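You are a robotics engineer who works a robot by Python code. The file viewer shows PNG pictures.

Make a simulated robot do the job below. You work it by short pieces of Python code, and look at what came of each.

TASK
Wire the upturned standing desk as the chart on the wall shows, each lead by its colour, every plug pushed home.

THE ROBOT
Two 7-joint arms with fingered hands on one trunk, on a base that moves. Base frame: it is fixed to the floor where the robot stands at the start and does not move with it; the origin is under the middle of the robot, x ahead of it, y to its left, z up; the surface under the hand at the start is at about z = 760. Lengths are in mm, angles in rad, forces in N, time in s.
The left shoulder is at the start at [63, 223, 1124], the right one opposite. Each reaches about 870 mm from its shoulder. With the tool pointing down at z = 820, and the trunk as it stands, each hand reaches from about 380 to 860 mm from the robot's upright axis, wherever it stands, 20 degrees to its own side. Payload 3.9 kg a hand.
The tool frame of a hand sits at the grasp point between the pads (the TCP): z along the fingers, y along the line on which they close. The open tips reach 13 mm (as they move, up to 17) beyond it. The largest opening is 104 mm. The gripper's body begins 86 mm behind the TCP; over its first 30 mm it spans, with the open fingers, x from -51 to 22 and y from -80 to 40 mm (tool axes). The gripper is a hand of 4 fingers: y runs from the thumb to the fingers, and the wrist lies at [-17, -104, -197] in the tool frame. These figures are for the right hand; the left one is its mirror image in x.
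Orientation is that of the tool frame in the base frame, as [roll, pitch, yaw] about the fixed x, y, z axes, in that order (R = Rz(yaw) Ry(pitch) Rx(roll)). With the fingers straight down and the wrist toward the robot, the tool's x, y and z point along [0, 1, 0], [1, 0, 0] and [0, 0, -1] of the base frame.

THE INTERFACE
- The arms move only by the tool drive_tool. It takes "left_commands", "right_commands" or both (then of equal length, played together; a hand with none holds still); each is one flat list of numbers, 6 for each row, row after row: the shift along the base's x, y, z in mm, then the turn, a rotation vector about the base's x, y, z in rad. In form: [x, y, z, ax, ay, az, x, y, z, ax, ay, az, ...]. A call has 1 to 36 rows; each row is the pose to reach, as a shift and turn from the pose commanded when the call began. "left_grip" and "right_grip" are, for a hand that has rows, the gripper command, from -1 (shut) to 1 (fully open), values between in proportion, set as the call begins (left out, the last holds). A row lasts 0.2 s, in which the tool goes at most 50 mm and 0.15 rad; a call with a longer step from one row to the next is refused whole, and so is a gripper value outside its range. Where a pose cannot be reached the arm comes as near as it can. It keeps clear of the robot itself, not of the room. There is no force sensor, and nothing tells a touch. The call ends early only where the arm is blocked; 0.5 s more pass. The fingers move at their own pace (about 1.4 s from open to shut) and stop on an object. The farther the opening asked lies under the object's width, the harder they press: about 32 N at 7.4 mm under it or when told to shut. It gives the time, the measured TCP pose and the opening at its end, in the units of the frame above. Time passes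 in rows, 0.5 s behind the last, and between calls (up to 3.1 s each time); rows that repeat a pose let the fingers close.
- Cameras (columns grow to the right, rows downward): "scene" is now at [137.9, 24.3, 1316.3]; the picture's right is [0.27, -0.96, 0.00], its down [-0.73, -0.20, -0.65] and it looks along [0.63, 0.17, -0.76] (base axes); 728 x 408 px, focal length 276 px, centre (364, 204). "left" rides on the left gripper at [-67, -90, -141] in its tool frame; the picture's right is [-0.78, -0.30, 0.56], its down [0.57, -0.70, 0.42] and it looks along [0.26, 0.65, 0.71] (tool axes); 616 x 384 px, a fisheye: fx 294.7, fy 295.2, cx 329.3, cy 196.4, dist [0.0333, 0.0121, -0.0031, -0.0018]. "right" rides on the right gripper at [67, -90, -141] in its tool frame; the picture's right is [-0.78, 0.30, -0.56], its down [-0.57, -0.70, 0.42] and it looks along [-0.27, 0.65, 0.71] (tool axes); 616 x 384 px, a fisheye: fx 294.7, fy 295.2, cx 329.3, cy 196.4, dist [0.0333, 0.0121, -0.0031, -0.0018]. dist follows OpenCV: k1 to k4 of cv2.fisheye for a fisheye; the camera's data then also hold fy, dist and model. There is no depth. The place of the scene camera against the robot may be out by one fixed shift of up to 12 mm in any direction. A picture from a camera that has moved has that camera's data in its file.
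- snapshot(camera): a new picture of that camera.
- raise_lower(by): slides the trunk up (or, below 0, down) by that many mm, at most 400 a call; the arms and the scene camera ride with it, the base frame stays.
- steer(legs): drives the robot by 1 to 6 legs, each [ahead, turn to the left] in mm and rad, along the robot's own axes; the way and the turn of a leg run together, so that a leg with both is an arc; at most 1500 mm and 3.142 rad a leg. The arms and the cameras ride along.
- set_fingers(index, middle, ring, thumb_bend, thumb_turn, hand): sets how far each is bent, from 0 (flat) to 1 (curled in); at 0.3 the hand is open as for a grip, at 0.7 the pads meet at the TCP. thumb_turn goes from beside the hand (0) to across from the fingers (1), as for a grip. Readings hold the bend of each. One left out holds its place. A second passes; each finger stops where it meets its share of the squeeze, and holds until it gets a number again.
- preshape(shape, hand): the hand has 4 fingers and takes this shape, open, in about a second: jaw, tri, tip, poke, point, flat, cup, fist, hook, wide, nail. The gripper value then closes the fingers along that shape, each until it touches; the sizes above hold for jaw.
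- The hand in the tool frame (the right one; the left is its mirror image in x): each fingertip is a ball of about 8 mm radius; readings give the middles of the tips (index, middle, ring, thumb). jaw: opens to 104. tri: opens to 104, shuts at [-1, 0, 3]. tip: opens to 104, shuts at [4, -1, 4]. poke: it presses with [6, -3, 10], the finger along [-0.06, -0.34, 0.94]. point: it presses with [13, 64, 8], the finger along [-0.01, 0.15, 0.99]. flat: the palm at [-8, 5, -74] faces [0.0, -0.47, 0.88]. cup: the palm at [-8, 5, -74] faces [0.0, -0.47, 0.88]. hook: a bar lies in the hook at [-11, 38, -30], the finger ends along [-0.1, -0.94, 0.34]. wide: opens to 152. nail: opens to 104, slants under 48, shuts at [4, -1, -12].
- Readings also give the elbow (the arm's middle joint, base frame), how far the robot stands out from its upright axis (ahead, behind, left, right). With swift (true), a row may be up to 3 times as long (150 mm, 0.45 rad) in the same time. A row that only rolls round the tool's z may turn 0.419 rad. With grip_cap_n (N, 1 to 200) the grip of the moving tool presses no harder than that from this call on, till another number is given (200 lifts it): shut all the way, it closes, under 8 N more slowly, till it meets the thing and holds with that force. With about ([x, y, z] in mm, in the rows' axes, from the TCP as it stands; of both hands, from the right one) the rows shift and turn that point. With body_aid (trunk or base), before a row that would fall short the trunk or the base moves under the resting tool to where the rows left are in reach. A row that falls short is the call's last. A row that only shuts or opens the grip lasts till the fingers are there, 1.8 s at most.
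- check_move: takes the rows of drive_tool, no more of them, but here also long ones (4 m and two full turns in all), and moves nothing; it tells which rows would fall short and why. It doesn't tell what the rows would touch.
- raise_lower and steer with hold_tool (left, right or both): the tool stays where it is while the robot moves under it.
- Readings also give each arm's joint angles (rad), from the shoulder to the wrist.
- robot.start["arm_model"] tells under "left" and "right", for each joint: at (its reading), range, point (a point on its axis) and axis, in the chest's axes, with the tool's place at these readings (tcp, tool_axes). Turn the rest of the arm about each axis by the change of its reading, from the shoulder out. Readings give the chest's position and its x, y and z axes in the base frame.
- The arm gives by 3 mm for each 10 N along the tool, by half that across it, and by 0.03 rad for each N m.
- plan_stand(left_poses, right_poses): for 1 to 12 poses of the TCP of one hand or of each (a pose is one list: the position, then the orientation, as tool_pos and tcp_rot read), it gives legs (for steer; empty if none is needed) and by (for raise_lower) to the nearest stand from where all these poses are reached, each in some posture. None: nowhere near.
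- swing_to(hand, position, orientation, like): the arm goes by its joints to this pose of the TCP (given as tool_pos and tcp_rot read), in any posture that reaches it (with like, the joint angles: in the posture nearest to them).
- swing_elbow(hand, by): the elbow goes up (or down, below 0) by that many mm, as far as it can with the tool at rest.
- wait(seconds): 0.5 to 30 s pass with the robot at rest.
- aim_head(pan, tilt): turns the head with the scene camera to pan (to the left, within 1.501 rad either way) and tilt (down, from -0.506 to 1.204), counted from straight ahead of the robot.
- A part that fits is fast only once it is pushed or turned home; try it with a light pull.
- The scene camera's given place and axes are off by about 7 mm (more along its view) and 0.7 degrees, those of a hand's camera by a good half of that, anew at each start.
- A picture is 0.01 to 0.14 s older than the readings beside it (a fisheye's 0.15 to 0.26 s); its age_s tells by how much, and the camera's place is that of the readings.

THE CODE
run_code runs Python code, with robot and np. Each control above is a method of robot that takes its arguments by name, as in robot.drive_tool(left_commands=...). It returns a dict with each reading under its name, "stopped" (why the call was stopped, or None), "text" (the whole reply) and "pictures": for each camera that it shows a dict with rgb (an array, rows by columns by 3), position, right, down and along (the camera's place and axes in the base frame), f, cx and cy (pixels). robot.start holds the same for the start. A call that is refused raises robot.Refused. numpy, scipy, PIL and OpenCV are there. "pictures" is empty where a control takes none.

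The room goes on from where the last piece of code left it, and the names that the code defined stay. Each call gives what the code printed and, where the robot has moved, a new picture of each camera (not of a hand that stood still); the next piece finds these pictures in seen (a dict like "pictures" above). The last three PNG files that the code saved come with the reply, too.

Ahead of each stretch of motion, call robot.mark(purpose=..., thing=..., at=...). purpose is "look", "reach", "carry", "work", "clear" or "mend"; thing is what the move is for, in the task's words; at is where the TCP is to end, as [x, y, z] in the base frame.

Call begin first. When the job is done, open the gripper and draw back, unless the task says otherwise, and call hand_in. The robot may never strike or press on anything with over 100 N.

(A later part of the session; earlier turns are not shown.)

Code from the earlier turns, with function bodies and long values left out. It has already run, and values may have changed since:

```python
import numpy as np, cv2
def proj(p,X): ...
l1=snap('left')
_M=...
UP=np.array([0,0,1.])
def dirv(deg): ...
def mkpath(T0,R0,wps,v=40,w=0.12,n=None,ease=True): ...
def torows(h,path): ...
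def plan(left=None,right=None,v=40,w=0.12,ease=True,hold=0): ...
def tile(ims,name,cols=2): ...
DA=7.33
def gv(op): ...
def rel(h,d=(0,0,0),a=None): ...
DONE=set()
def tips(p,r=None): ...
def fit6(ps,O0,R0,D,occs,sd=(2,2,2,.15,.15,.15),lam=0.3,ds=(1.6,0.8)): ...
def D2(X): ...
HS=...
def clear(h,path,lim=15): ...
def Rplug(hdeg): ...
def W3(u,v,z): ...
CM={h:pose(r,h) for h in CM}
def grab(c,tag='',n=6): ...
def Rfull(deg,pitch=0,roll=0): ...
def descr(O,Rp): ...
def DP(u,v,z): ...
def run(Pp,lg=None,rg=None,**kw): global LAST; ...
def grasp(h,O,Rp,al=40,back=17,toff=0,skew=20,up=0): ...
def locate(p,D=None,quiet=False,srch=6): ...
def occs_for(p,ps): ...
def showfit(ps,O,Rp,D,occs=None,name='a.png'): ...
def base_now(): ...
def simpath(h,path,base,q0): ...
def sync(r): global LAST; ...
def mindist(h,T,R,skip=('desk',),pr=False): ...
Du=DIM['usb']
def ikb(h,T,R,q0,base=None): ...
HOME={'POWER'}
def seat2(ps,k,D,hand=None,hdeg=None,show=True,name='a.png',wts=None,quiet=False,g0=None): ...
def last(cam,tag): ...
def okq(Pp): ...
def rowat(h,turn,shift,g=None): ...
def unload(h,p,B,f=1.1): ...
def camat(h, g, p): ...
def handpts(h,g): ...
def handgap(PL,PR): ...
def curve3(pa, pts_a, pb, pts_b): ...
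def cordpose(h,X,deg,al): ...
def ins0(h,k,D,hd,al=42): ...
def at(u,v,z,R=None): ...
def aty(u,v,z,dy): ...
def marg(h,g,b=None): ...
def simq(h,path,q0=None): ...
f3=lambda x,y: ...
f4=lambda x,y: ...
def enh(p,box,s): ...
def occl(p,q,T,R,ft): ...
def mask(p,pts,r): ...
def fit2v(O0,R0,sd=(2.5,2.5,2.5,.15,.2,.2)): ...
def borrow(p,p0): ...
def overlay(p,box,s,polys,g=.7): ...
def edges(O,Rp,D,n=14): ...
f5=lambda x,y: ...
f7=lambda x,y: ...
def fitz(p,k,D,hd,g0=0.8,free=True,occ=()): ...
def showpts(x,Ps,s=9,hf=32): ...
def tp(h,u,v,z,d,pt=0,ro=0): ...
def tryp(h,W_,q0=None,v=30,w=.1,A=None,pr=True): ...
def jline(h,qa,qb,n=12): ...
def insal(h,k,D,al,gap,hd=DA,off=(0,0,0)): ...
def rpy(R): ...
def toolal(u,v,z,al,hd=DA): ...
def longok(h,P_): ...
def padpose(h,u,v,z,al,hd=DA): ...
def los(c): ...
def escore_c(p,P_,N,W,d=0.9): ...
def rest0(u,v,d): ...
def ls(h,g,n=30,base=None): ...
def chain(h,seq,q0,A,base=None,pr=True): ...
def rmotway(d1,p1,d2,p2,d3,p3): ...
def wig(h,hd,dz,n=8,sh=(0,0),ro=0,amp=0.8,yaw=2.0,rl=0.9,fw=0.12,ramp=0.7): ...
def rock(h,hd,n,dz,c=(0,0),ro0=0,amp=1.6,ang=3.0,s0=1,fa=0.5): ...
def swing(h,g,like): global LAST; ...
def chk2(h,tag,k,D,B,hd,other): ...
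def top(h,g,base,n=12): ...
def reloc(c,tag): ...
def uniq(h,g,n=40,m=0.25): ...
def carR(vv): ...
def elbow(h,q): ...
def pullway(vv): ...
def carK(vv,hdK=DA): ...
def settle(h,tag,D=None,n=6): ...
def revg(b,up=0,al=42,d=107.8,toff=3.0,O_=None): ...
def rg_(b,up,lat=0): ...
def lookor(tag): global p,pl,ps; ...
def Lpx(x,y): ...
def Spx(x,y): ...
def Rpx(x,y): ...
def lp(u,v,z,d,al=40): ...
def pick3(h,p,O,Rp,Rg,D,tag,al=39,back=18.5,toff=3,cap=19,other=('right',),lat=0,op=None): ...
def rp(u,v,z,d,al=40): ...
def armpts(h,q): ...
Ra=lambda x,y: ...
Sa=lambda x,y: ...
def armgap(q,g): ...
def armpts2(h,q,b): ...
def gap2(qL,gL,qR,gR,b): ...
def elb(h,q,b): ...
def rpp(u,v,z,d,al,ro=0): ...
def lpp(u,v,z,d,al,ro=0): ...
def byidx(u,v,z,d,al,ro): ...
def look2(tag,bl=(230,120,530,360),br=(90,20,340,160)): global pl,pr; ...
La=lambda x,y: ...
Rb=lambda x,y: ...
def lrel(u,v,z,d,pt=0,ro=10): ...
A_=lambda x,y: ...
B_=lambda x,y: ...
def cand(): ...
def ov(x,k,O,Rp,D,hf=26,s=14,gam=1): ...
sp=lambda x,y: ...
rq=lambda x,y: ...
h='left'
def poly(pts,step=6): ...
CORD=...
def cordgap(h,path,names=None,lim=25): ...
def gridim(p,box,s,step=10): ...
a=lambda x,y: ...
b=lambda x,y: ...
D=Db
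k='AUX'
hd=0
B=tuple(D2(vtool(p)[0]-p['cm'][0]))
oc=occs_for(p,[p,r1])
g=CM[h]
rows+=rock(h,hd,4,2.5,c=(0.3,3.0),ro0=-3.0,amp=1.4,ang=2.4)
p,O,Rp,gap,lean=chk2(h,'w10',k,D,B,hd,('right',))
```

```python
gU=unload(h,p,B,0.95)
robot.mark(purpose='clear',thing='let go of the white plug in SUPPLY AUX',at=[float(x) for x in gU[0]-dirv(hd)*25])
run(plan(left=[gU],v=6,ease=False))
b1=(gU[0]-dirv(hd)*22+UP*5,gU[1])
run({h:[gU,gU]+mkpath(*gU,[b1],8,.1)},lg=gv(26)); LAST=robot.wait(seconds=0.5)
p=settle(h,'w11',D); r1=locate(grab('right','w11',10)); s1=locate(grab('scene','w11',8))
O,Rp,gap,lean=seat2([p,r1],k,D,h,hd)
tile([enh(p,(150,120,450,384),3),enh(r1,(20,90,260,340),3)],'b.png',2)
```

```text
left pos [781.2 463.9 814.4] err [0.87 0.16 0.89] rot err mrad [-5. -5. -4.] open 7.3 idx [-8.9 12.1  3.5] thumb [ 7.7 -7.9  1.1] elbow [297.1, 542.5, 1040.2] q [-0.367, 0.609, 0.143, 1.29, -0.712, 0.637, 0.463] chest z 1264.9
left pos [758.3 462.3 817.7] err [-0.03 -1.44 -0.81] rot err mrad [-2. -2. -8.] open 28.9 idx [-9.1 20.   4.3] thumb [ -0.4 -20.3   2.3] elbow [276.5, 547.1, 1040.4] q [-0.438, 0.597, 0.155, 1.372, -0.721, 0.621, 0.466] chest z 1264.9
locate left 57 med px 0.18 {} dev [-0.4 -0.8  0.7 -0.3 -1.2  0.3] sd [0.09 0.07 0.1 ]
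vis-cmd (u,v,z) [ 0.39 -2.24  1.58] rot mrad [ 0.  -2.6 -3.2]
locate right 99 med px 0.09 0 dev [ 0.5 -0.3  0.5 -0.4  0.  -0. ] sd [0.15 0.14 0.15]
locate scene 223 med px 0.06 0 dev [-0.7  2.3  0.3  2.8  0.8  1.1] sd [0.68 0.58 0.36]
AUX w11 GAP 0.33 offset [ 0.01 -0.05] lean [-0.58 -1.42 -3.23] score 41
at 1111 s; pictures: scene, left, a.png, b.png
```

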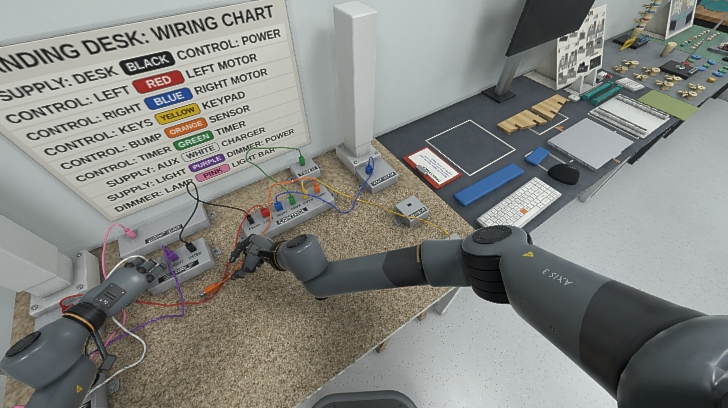

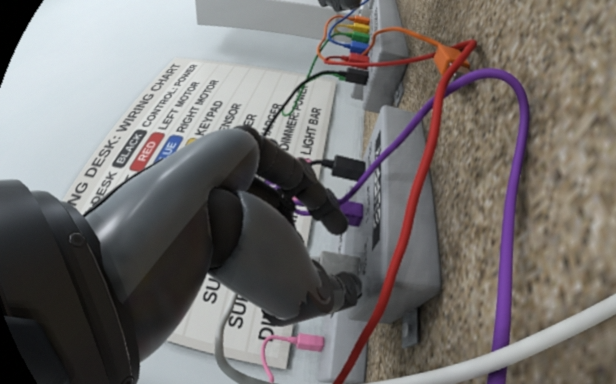

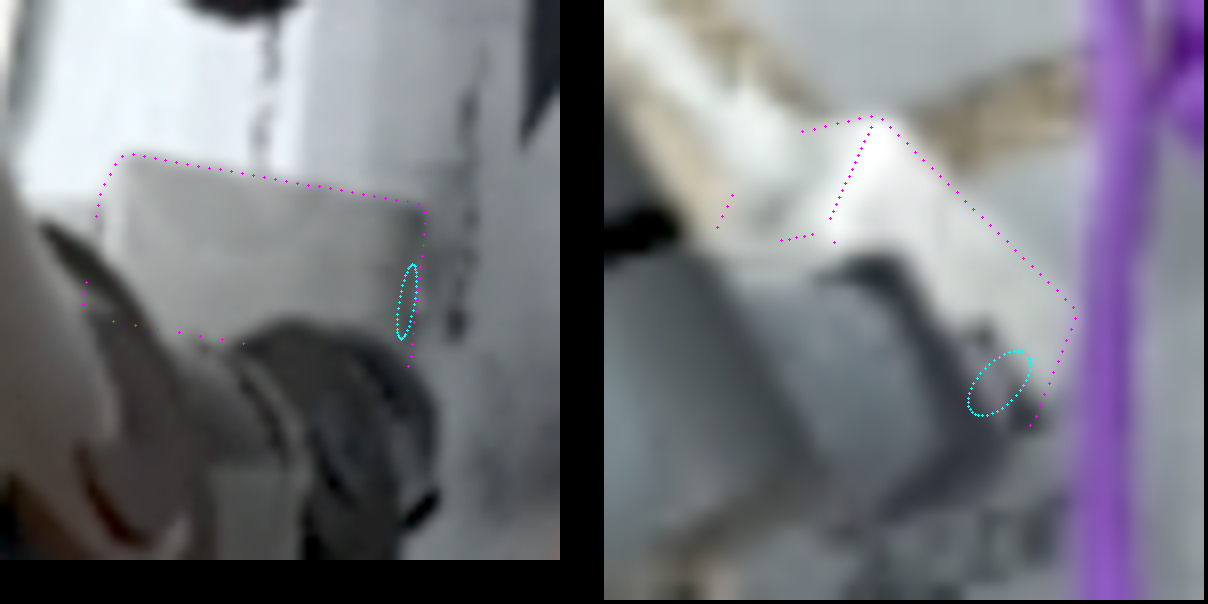

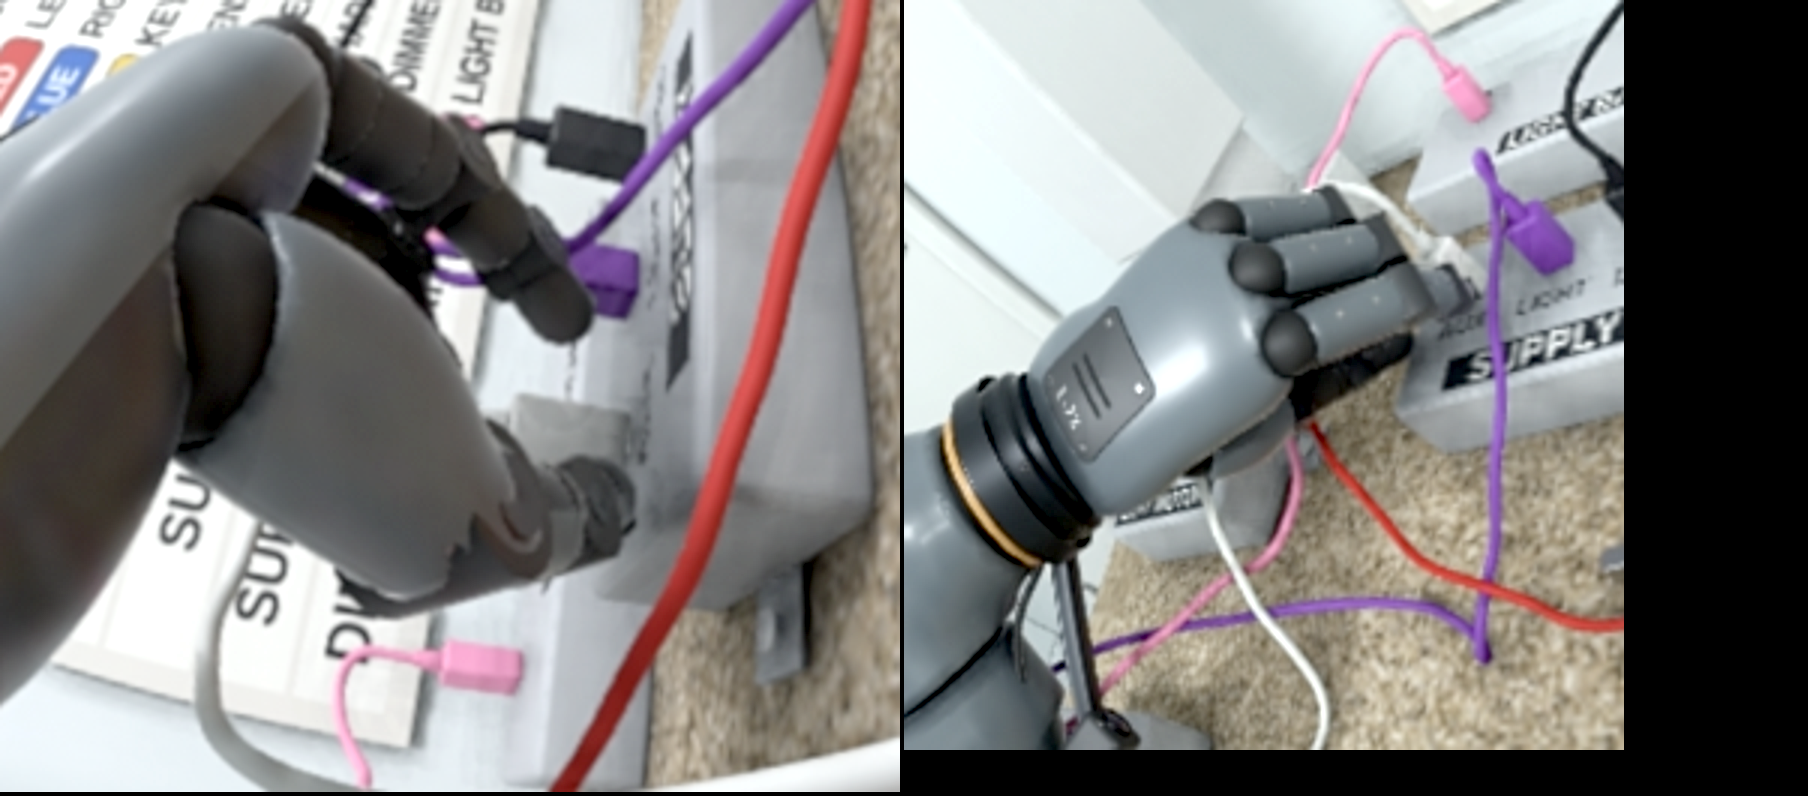

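```python
DONE.add('AUX'); HOME.add('AUX')
tile([gridim(s1,(70,235,190,400),5),gridim(p,(190,260,616,384),2,20),gridim(r1,(60,130,200,384),3,20)],'b.png',2)
X,r=handpts(h,CM[h]); print({n:D2(x).round().tolist() for n,x in zip(list(HS)+['tcp'],X)})
```

```text
{'cam': [638.0, 450.0, 840.0], 'camarm': [662.0, 453.0, 868.0], 'wrist': [664.0, 494.0, 923.0], 'flange': [712.0, 448.0, 901.0], 'palm': [736.0, 406.0, 889.0], 'palm2': [771.0, 375.0, 903.0], 'palm3': [748.0, 357.0, 883.0], 'idxMCP': [753.0, 341.0, 876.0], 'idxPIP': [785.0, 332.0, 849.0], 'idxDIP': [803.0, 336.0, 829.0], 'thMCP': [765.0, 404.0, 836.0], 'thIP': [789.0, 389.0, 816.0], 'ringPIP': [809.0, 363.0, 875.0], 'ringDIP': [802.0, 388.0, 864.0], 'midPIP': [800.0, 347.0, 858.0], 'tcp': [811.0, 363.0, 819.0]}
at 1111 s; pictures: b.png
```

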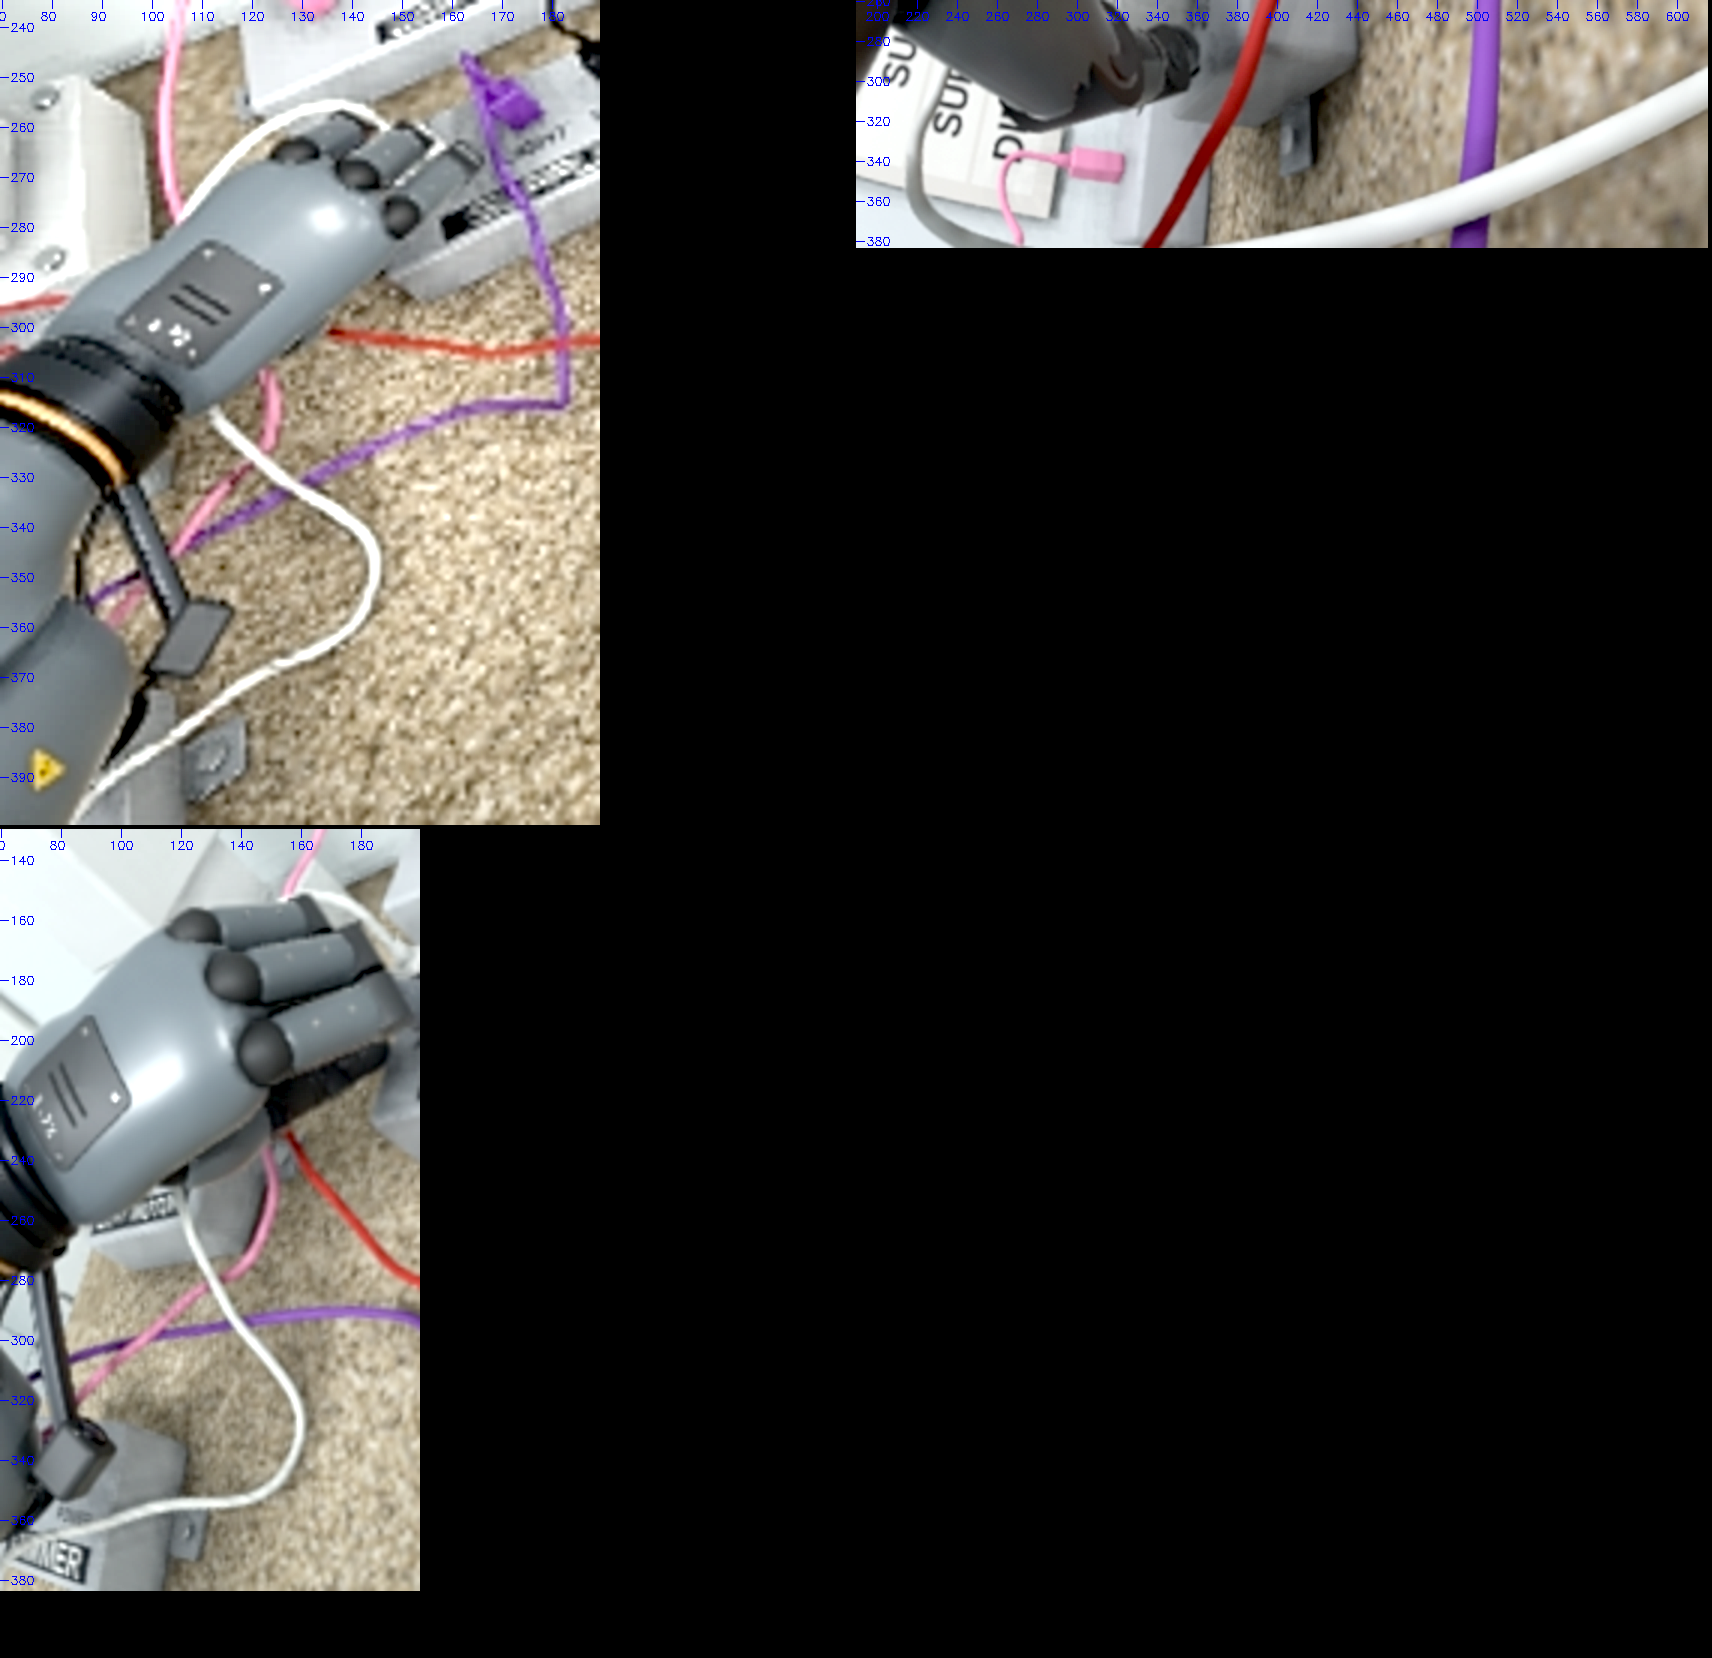

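```python
a=lambda x,y:(70+x/5-.5,235+y/5-.5); b=lambda x,y:(190+(x-856)/2-.5,260+y/2-.5); c=lambda x,y:(60+x/3-.5,130+(y-829)/3-.5)
w1=curve3(p,[b(928,110),b(912,165),b(930,215),b(990,245)],s1,[a(385,125),a(330,103),a(270,125),a(215,175),a(183,215),a(165,260),a(170,320)])
w2=curve3(s1,[a(220,422),a(290,485),a(370,545),a(355,625),a(250,675),a(100,790)],r1,[c(183,1190),c(195,1255),c(235,1320),c(290,1385),c(300,1435),c(260,1495),c(150,1510),c(50,1535)])
res=[]
s2=s1; ps=[r1,s1,p]
for ro in (-60,-30,0,30,60,90):
  for pt in (3,15):
    O_,R_,sc=fit6(ps[:2],DP(718,280,771),Rfull(100,pt,ro),Du,[None]*2,sd=(4,4,4,.3,.3,.3),ds=(2,1.2,.8)); res.append((sc,O_,R_))
res.sort(key=lambda r:-r[0])
for sc,O_,R_ in res[:6]: print(round(sc,1),end=' '); descr(O_,R_)
showfit(ps,*res[0][1:],Du,name='a.png')
```

```text
(225.5, 314.5) [819.3 407.4 874.9] t 3.0 0.2
(217.5, 342.0) [800.7 425.3 871.7] t 4.4 0.2
(226.5, 367.0) [772.1 436.7 860. ] t 5.9 0.0
(256.5, 382.0) [813.3 440.4 850.2] t 4.8 0.2
(113.5, 318.9) [732.3 441.1 827.5] t 0.5 0.2
(127.5, 331.5) [704.  433.2 800.5] t 2.0 0.5
(143.5, 343.5) [676.  422.7 770. ] t 3.6 0.2
(140.5, 359.5) [642.9 431.  773.6] t 5.0 0.5
(119.5, 369.5) [624.8 447.4 814.5] t 6.1 0.0
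(89.5, 392.5) [610.  493.9 821.6] t 6.9 0.0
59.6 O [677.92 367.28 771.64] desk [719.24 277.79 771.64] dir 103.6 pitch(nose down) -1.7 roll -20.1
59.1 O [678.16 366.84 771.31] desk [719.42 277.32 771.31] dir 103.9 pitch(nose down) -1.2 roll 86.4
58.9 O [678.02 366.54 771.7 ] desk [719.24 277.04 771.7 ] dir 103.6 pitch(nose down) -1.0 roll 86.1
58.0 O [678.28 366.67 770.97] desk [719.51 277.14 770.97] dir 98.9 pitch(nose down) 8.1 roll -23.1
57.8 O [678.66 366.85 771.35] desk [719.91 277.27 771.35] dir 103.5 pitch(nose down) 2.3 roll -41.5
57.7 O [678.59 366.61 771.52] desk [719.81 277.03 771.52] dir 103.0 pitch(nose down) 3.3 roll -41.5
at 1111 s; pictures: a.png
```

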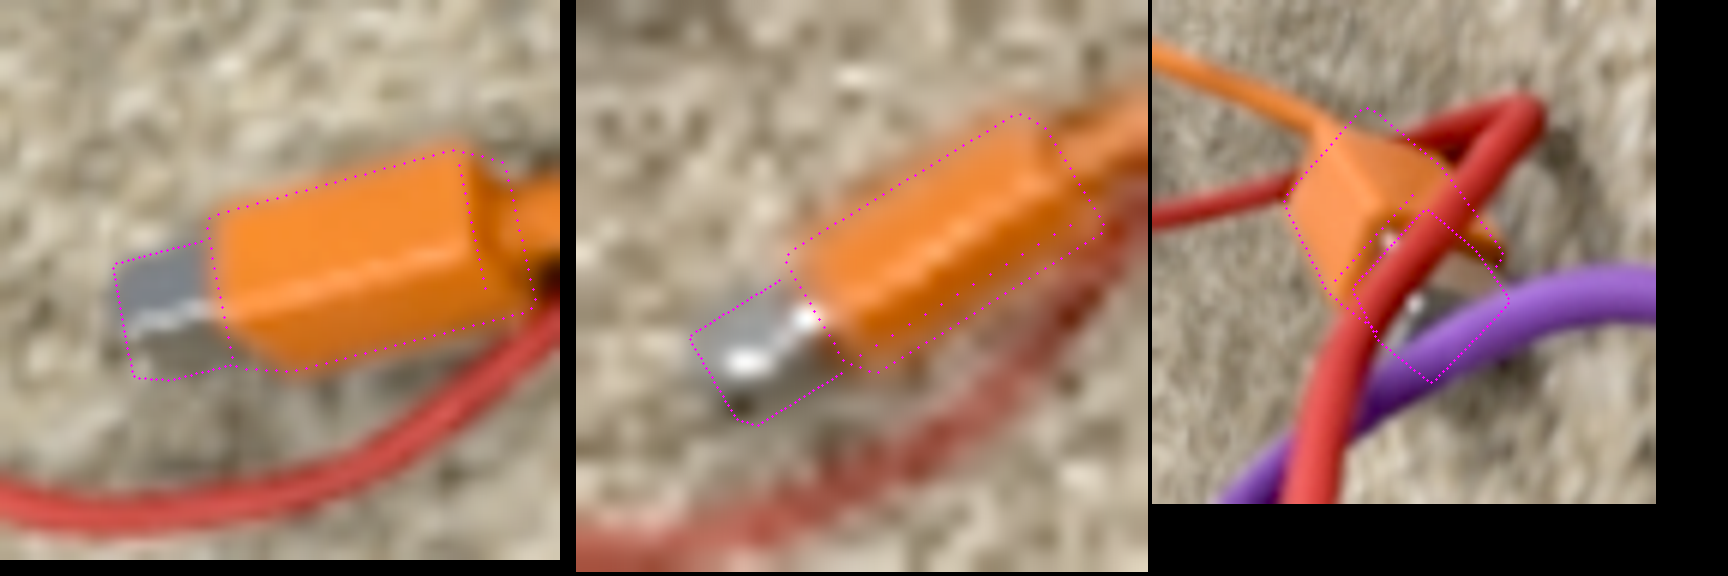

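```python
CORD['white']=poly([(838,356,830),(836,365,860),(819,407,875),(801,425,872),(772,437,858),(732,441,827),(704,433,800),(676,423,770),(643,431,774),(625,447,814),(610,494,822),(520,530,850),(468,537,860)])
p3=last('left','w3'); ps=[r1,p3,s1]; res=[]
for ro in (-45,-20,0,20,45,70,90,110):
  for pt in (0,8):
    O_,R_,sc=fit6(ps,DP(719,277.5,771),Rfull(102,pt,ro),Du,[None]*3,sd=(3,3,3,.2,.2,.2),ds=(1.6,.8)); res.append((sc,O_,R_))
res.sort(key=lambda r:-r[0])
for sc,O_,R_ in res[:8]: print(round(sc,1),end=' '); descr(O_,R_)
showfit(ps,*res[0][1:],Du,name='a.png')
alt=[r for r in res if abs(r[2][2,2]-res[0][2][2,2])>0.5][0]; print('alt',alt[0]); descr(*alt[1:]); showfit(ps,*alt[1:],Du,name='b.png')
```

```text
57.7 O [678.77 367.27 770.83] desk [720.08 277.67 770.83] dir 102.2 pitch(nose down) -1.6 roll 87.8
57.3 O [678.95 366.99 770.33] desk [720.23 277.37 770.33] dir 101.6 pitch(nose down) 0.9 roll 86.9
56.7 O [678.93 367.1  770.47] desk [720.21 277.48 770.47] dir 101.7 pitch(nose down) 0.6 roll 87.0
56.2 O [678.02 366.83 771.72] desk [719.28 277.33 771.72] dir 105.1 pitch(nose down) -0.0 roll -0.0
56.1 O [678.01 366.84 771.73] desk [719.27 277.34 771.73] dir 105.1 pitch(nose down) 0.2 roll -0.3
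55.7 O [678.18 367.32 771.42] desk [719.5  277.8  771.42] dir 103.1 pitch(nose down) -1.1 roll -17.9
55.5 O [678.09 367.23 771.54] desk [719.41 277.72 771.54] dir 103.4 pitch(nose down) -0.9 roll -16.2
55.4 O [677.96 366.8  771.7 ] desk [719.21 277.31 771.7 ] dir 104.9 pitch(nose down) 0.2 roll 3.1
alt 56.2244101357441
O [678.02 366.83 771.72] desk [719.28 277.33 771.72] dir 105.1 pitch(nose down) -0.0 roll -0.0
at 1111 s; pictures: a.png, b.png
```

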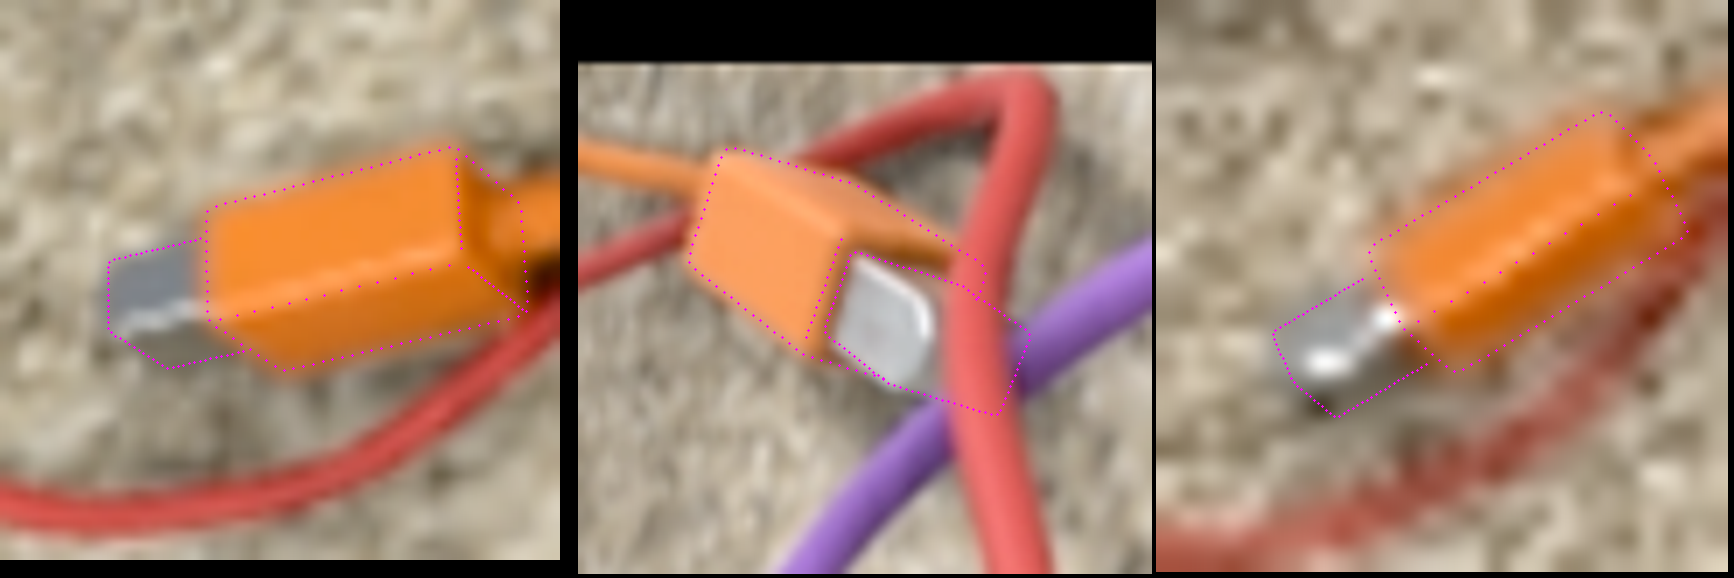

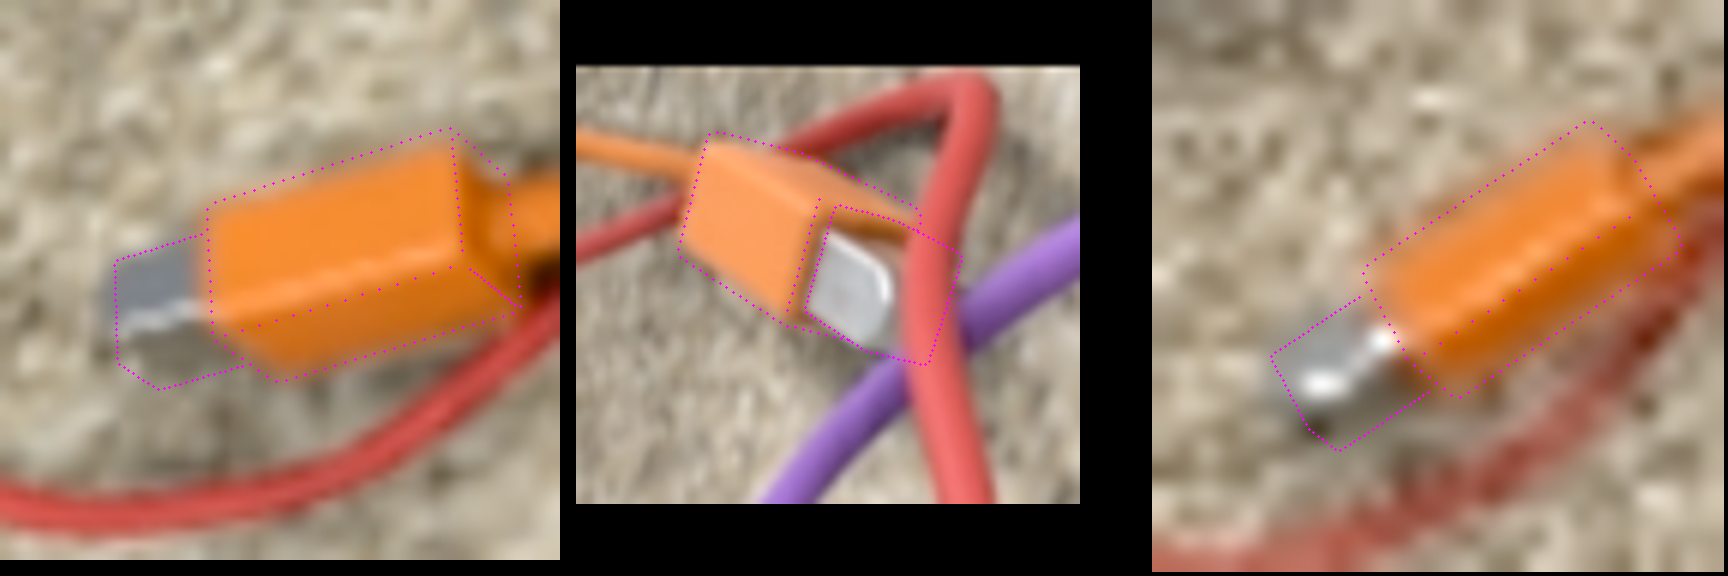

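```python
OFO,OFR=res[1][1:]; descr(OFO,OFR)
tile([gridim(r1,(220,240,340,320),8),gridim(p3,(420,0,520,80),8)],'a.png',2)
def lins(u,v,z,hd,al=39): return grasp('left',DP(u,v,z),Rplug(hd),al,0,0,14)
def rins(u,v,z,hd,al=39): return grasp('right',DP(u,v,z),Rplug(hd),al,0,0,14)
gL=lins(740,370,905,-22); q=camat('left',gL,p); print(D2(q['position']).round(),proj(q,OFO).round(),np.linalg.norm(q['position']-OFO).round())
b2=rel('left',W3(-25,-6,35))
PL,qq,_,_=tryp('left',[b2,gL],v=25); cordgap('left',PL); clear('left',PL,15)
for al in (30,39,46):
  for u_ in (728,736,742):
    g=rpp(u_,261,773 if u_<740 else 782,101.6,al); print(al,u_,mindist('right',*g),handgap([gL],[g]),end=' '); cordgap('right',[g],('red','purple','white'))
for al in (39,46,52):
    g=rins(636.5,-308.4,798.4+16,DA,al); X,r=handpts('right',g); print(al,mindist('right',*g),D2(X[0]).round(),[(s.round(2)) for s in uniq('right',g)][:4])
```

```text
O [678.95 366.99 770.33] desk [720.23 277.37 770.33] dir 101.6 pitch(nose down) 0.9 roll 86.9
[635. 515. 931.] [464. 171.] 299.0
9 fail [] margin 0.46 worst 71 [-0.69  0.85  0.29  1.59 -0.76  1.    0.37]
cords left {'red': (24, 'thIP', 0), 'purple': (19, 'idxDIP', 0), 'white': (13, 'cam', 0)}
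clear left []
30 728 (8.8, 'idxPIP', 'SUPPLY') 79 cords right {'red': (-4, 'ringPIP', 0)}
30 736 (2.1, 'idxPIP', 'SUPPLY') 76 cords right {'red': (-6, 'ringPIP', 0)}
30 742 (3.3, 'idxDIP', 'SUPPLY') 75 cords right {'red': (1, 'ringPIP', 0)}
39 728 (7.2, 'idxPIP', 'SUPPLY') 103 cords right {'red': (-3, 'ringPIP', 0)}
39 736 (-0.4, 'idxPIP', 'SUPPLY') 100 cords right {'red': (-3, 'ringPIP', 0)}
39 742 (3.1, 'idxDIP', 'SUPPLY') 99 cords right {'red': (-4, 'ringPIP', 0)}
46 728 (0.9, 'ringPIP', 'desk') 121 cords right {'red': (2, 'tcp', 0)}
46 736 (-1.3, 'idxPIP', 'SUPPLY') 119 cords right {'red': (4, 'palm2', 0)}
46 742 (0.2, 'idxPIP', 'SUPPLY') 118 cords right {'red': (0, 'ringPIP', 0)}
39 (11.7, 'thIP', 'SENSOR') [ 462. -393.  842.] [array([ 0.81,  0.79, -1.52,  0.88,  0.1 ,  0.89, -0.06]), array([ 0.57,  0.59, -0.76,  0.71, -0.74,  1.05,  0.22]), array([ 0.5 ,  0.34, -0.06,  0.64, -1.48,  1.27,  0.3 ]), array([ 0.47,  0.46, -0.23,  1.08,  1.73, -1.16, -2.44])]
46 (14.3, 'thIP', 'SENSOR') [ 467. -393.  863.] [array([ 0.85,  0.78, -1.52,  0.85, -0.05,  0.89,  0.14]), array([ 0.53,  0.54, -0.37,  1.08,  1.76, -1.12, -2.3 ]), array([ 0.67,  0.66, -1.  ,  0.73, -0.6 ,  1.  ,  0.33]), array([ 0.55,  0.22,  0.3 ,  0.65, -1.94,  1.39,  0.43])]
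52 (16.5, 'thIP', 'SENSOR') [ 473. -393.  881.] [array([ 0.99,  0.78, -1.76,  0.87,  0.1 ,  0.87,  0.2 ]), array([ 0.53,  0.38, -0.15,  1.07,  1.44, -1.29, -2.18]), array([ 0.79,  0.71, -1.27,  0.75, -0.43,  0.96,  0.4 ]), array([ 0.76,  0.74, -0.88,  1.03,  2.19, -0.95, -2.29])]
at 1111 s; pictures: a.png
```

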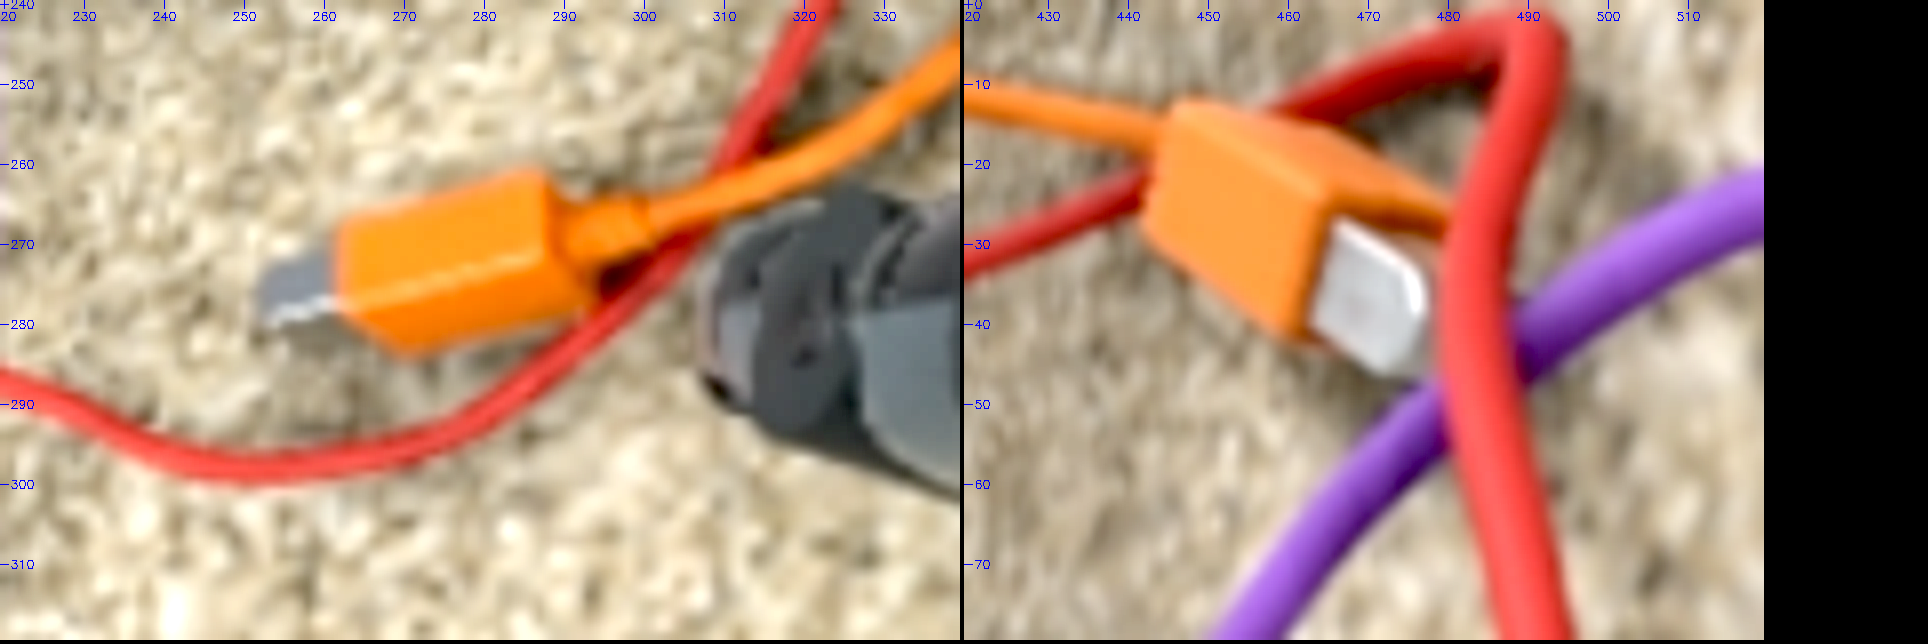

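```python
a=lambda x,y:(220+x/8-.5,240+y/8-.5); b=lambda x,y:(420+(x-964)/8-.5,y/8-.5)
rd=curve3(r1,[a(815,20),a(735,155),a(660,270),a(580,330),a(490,405),a(400,450),a(270,470),a(130,450)],p3,[b(964,262),b(1130,185),b(1290,110),b(1420,50),b(1510,25),b(1540,70),b(1510,170),b(1480,290),b(1490,450),b(1535,640)])
hR='right'
gT=rpp(726,262,800,94,36)
PL=mkpath(*CM['left'],[b2,gL],25,.12); PR=mkpath(*CM['right'],[(gT[0]+W3(-6,-20,25),gT[1]),gT],25,.12); n=len(PL)+3
PL=PL+[PL[-1]]*3; PR=[CM['right']]*(n-len(PR))+PR
print(n,handgap(PL,PR),okq({'left':PL,'right':PR})); clear('right',PR,15); cordgap('right',PR,('red','purple','white'))
robot.mark(purpose='reach',thing='orange plug for SENSOR',at=[float(x) for x in gT[0]-UP*24])
run({'left':PL,'right':PR},rg=gv(30)); LAST=robot.wait(seconds=0.5)
h='right'; D=Du; k='SENS'
p=settle(h,'o1'); l1=locate(grab('left','o1',8)); s1=locate(grab('scene','o1',8))
ps=[p,l1]; oc=occs_for(p,ps); O,Rp,sc=fit6(ps,OFO,OFR,D,oc,sd=(2,2,2,.1,.1,.1)); descr(O,Rp); showfit(ps,O,Rp,D,oc)
print([D2(t).round(1) for t in tips(p)])
```

```text
(321.375, 242.0) [742.5 217.9 774.5] t 0.2 0.3
(311.375, 258.875) [730.  230.3 769. ] t 1.0 0.0
(302.0, 273.25) [719.1 241.5 765.1] t 1.8 0.3
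(292.0, 280.75) [712.9 251.4 765.8] t 2.3 0.3
(280.75, 290.125) [705.1 262.9 765.9] t 3.0 0.3
(269.5, 295.75) [700.1 273.7 767.7] t 3.8 0.0
(253.25, 298.25) [697.  287.1 774.7] t 4.0 0.7
(235.75, 295.75) [696.8 299.3 785.6] t 3.5 0.0
11 92 : row 11 (row 11: the arm would meet the robot's body; short by 3.0 mm and 0.0 rad; the last pose is in
clear right []
cords right {'red': (18, 'ringPIP', 10)}
!! None ["right hand out of reach, approached as far as the arm can: row 11 (row 11: the arm would meet the robot's body; short by 3.0 mm and 0.0 rad)"]
left pos [687.5 460.9 910.5] err [ 0.98 -0.66  0.12] rot err mrad [ 1.  1. -1.] open 29.8 idx [-9.1 20.   4.3] thumb [  0.3 -21.7   3.1] elbow [254.5, 609.2, 1122.2] q [-0.689, 0.855, 0.276, 1.583, -0.754, 0.997, 0.368] chest z 1267.2
right pos [688.7 345.8 801.9] err [ 1.76 -1.33  1.35] rot err mrad [-1.  4.  2.] open 31.3 idx [ 8.8 22.1  4.2] thumb [  0.5 -24.2   3.1] elbow [380.8, -10.1, 1118.4] q [1.1, -0.253, -1.857, 0.853, 0.417, -0.445, 2.18] chest z 1267.2
Traceback (most recent call last):
  File "code681", line 9, in <module>
    run({'left':PL,'right':PR},rg=gv(30)); LAST=robot.wait(seconds=0.5)
    ~~~^^^^^^^^^^^^^^^^^^^^^^^^^^^^^^^^^^
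  File "code64", line 15, in run
    if bad: raise RuntimeError('move ended early')
            ^^^^^^^^^^^^^^^^^^^^^^^^^^^^^^^^^^^^^^
RuntimeError: move ended early
at 1114 s; pictures: scene, right, left
```

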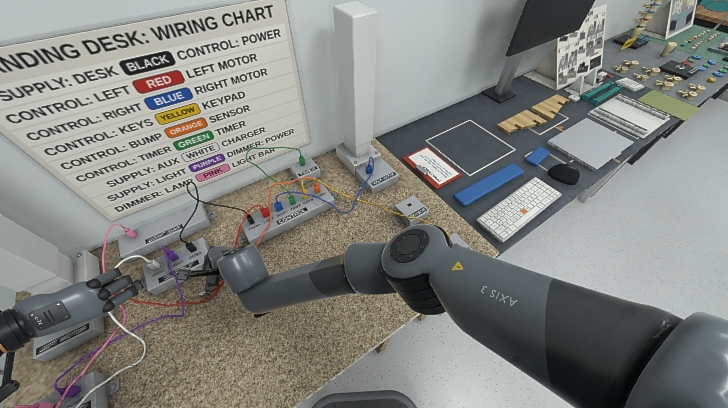

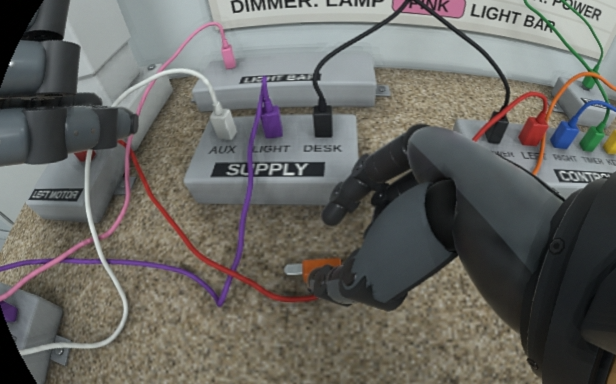

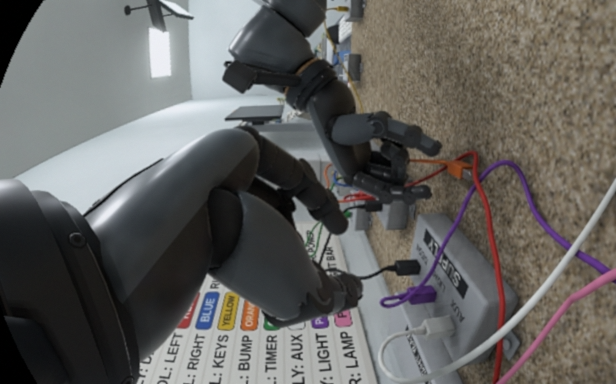

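```python
sync(robot.wait(seconds=0.5)); bs=base_now()
h='right'; D=Du; k='SENS'
p=settle(h,'o1'); l1=locate(grab('left','o1',8))
ps=[p,l1]; oc=occs_for(p,ps); O,Rp,sc=fit6(ps,OFO,OFR,D,oc,sd=(2,2,2,.1,.1,.1)); descr(O,Rp); showfit(ps,O,Rp,D,oc)
print([D2(t).round(1) for t in tips(p)])
for g in (rpp(726,262,776,94,36),rpp(742,262,782,94,36),rpp(736,261,772,94,42),rpp(736,261,772,94,46)):
    c=robot.check_move(right_commands=torows('right',[g])); print(c['text'].split('\n')[0])
qR=np.array(LAST['right_joint angles'])
for dz in (0,-50,-90):
    b=(bs[0],bs[1],bs[2],bs[3]+dz); q,ok=ikb('right',*rpp(742,262,776,94,39),qR,b); print(dz,ok,q.round(2),elbow('right',q)+[0,0,dz])
```

```text
None base [145.8, 183.8, -0.417] chest [148.2, 186.9, 1267.2] L [686.4 462.4 910.3] R [688.7 345.8 801.9]
locate right 107 med px 0.09 0 dev [ 0.5  0.1  1.  -0.8 -0.1  0.7] sd [0.11 0.12 0.12]
vis-cmd (u,v,z) [-4.39  0.93  3.09] rot mrad [-0.3 -1.8 -1.3]
locate left 127 med px 0.18 0 dev [-0.8 -2.4  0.6  1.6  1.3  0.4] sd [0.14 0.08 0.13]
O [679.1  367.39 770.53] desk [720.42 277.74 770.53] dir 100.8 pitch(nose down) 1.3 roll 87.8
[array([746.7, 259.3, 804. ]), array([712.6, 221.7, 836.3]), array([704.3, 203. , 832.1]), array([700. , 264.7, 805.7])]
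right hand would fall short: row 1 (row 1: the arm would meet the robot's body; short by 25.0 mm and 0.0 rad; the last pose is in reach with the trunk moved by -50.0 mm; with body_aid the robot looks for a place from which the rows are in reach)
right hand would fall short: row 1 (row 1: the arm would meet the robot's body; short by 24.0 mm and 0.0 rad; the last pose is in reach with the trunk moved by -100.0 mm; with body_aid the robot looks for a place from which the rows are in reach)
right hand would fall short: row 1 (row 1: the arm would meet the robot's body; short by 31.0 mm and 0.105 rad; the last pose is in reach with the trunk moved by -100.0 mm; with body_aid the robot looks for a place from which the rows are in reach)
right hand would fall short: row 1 (row 1: the arm would meet the robot's body; short by 30.0 mm and 0.175 rad; the last pose is in reach with the trunk moved by -100.0 mm; with body_aid the robot looks for a place from which the rows are in reach)
0 False [ 1.01 -0.3  -1.93  0.53  0.5  -0.24  2.12] [ 360.  -42. 1099.]
-50 True [ 1.14 -0.25 -1.83  0.85  0.47 -0.4   2.16] [ 381.  -57. 1077.]
-90 True [ 1.23 -0.16 -1.77  1.03  0.51 -0.49  2.17] [ 393.  -82. 1060.]
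at 1115 s; pictures: scene, a.png
```

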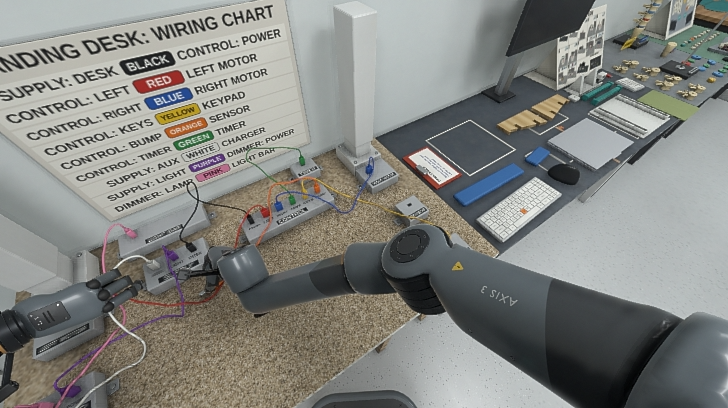

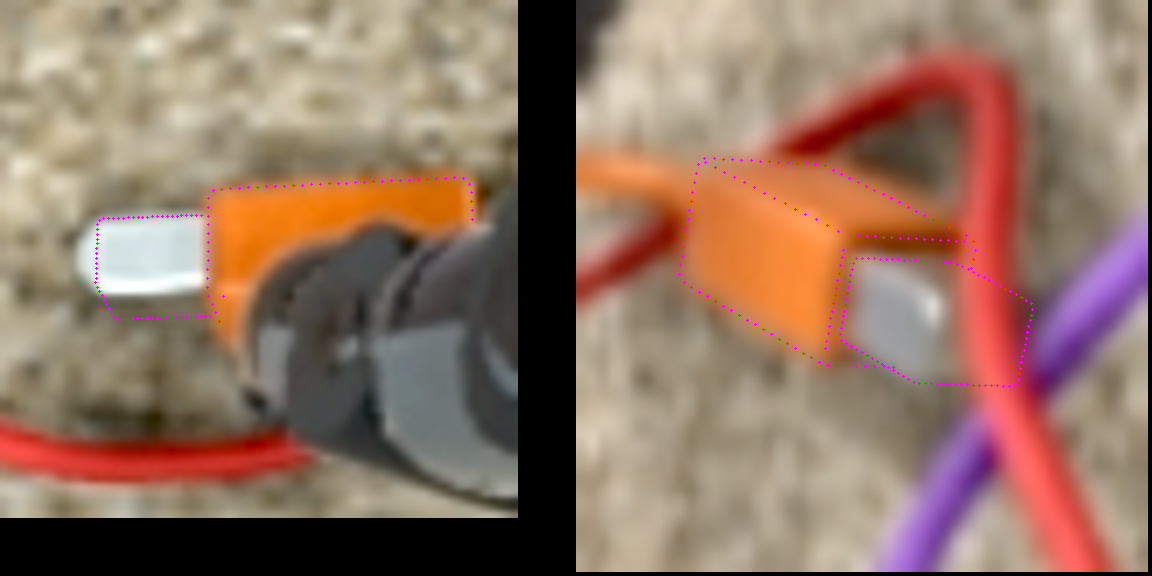

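```python
OFO,OFR=O,Rp
qL=np.array(LAST['left_joint angles']); rg_=_M['left'][5]
for dz in (-50,-100,-120):
    b=(bs[0],bs[1],bs[2],bs[3]+dz); q,ok=ikb('left',*CM['left'],qL,b); print(dz,ok,q.round(2),min((q-rg_[:,0]).min(),(rg_[:,1]-q).min()).round(2),simpath('left',[CM['left']],b,q)[3].round())
    g=rins(636.5,-308.4,798.4+16,DA,42); q,ok=ikb('right',*g,np.array([0.85,0.78,-1.52,0.85,-0.05,0.89,0.14]),b); print('   SENS',ok,q.round(2),simpath('right',[g],b,q)[2:])
```

```text
-50 True [-0.77  0.9   0.38  1.69 -0.73  0.99  0.46] 0.38 155.0
   SENS True [ 0.84  0.92 -1.45  1.06 -0.06  0.83  0.13] (np.float64(1.0262720178334321), np.float64(95.11250241872943))
-100 True [-0.85  0.95  0.49  1.78 -0.7   0.99  0.55] 0.3 155.0
   SENS True [ 0.89  1.03 -1.44  1.21 -0.09  0.79  0.22] (np.float64(1.129227965623139), np.float64(95.09444921658641))
-120 True [-0.88  0.97  0.54  1.81 -0.69  0.99  0.59] 0.27 155.0
   SENS True [ 0.92  1.07 -1.43  1.26 -0.1   0.78  0.26] (np.float64(1.1315896053179133), np.float64(95.09190341413137))
at 1115 s; pictures: none, as the robot has not moved
```

```python
robot.mark(purpose='reach',thing='orange plug for SENSOR',at=[float(x) for x in rpp(726,262,776,94,36)[0]])
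r=robot.raise_lower(by=-100,hold_tool='both'); sync(r); bs=base_now(); print(r['right_joint angles'],r['left_joint angles'])
sync(robot.wait(seconds=0.5))
p=settle(h,'o2'); l1=locate(grab('left','o2',8))
ps=[p,l1]; oc=occs_for(p,ps); O,Rp,sc=fit6(ps,OFO,OFR,D,oc,sd=(2,2,2,.1,.1,.1)); descr(O,Rp)
print([D2(t).round(1) for t in tips(p)])
for g in (rpp(726,262,776,94,36),rpp(745,262,782,94,36),rpp(736,261,772,94,42)):
    print(okq({h:mkpath(*CM[h],[g],10,.05)}))
```

```text
None base [145.8, 183.8, -0.417] chest [148.8, 186.9, 1164.7] L [686.4 462.1 909.8] R [687.6 344.  803.8]
[1.309, -0.068, -1.723, 1.255, 0.541, -0.653, 2.159] [-0.836, 0.939, 0.501, 1.777, -0.726, 1.0, 0.571]
None base [145.8, 183.8, -0.417] chest [148.8, 186.9, 1164.7] L [686.3 462.2 909.3] R [687.3 344.2 803.4]
locate right 105 med px 0.09 0 dev [ 0.5  0.1  0.8  1.6  0.1 -0.6] sd [0.11 0.12 0.12]
vis-cmd (u,v,z) [-2.68  1.44  1.7 ] rot mrad [0.5 1.3 0.1]
locate left 130 med px 0.18 0 dev [-1.3 -2.   0.7  1.5  1.1  0.4] sd [0.14 0.08 0.13]
O [678.66 367.34 770.66] desk [719.98 277.75 770.66] dir 101.3 pitch(nose down) 1.5 roll 90.7
[array([746.8, 258.4, 804.1]), array([712.7, 220.8, 836.4]), array([704.4, 202.1, 832.2]), array([700.1, 263.8, 805.8])]
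True
True
True
at 1117 s; pictures: scene
```

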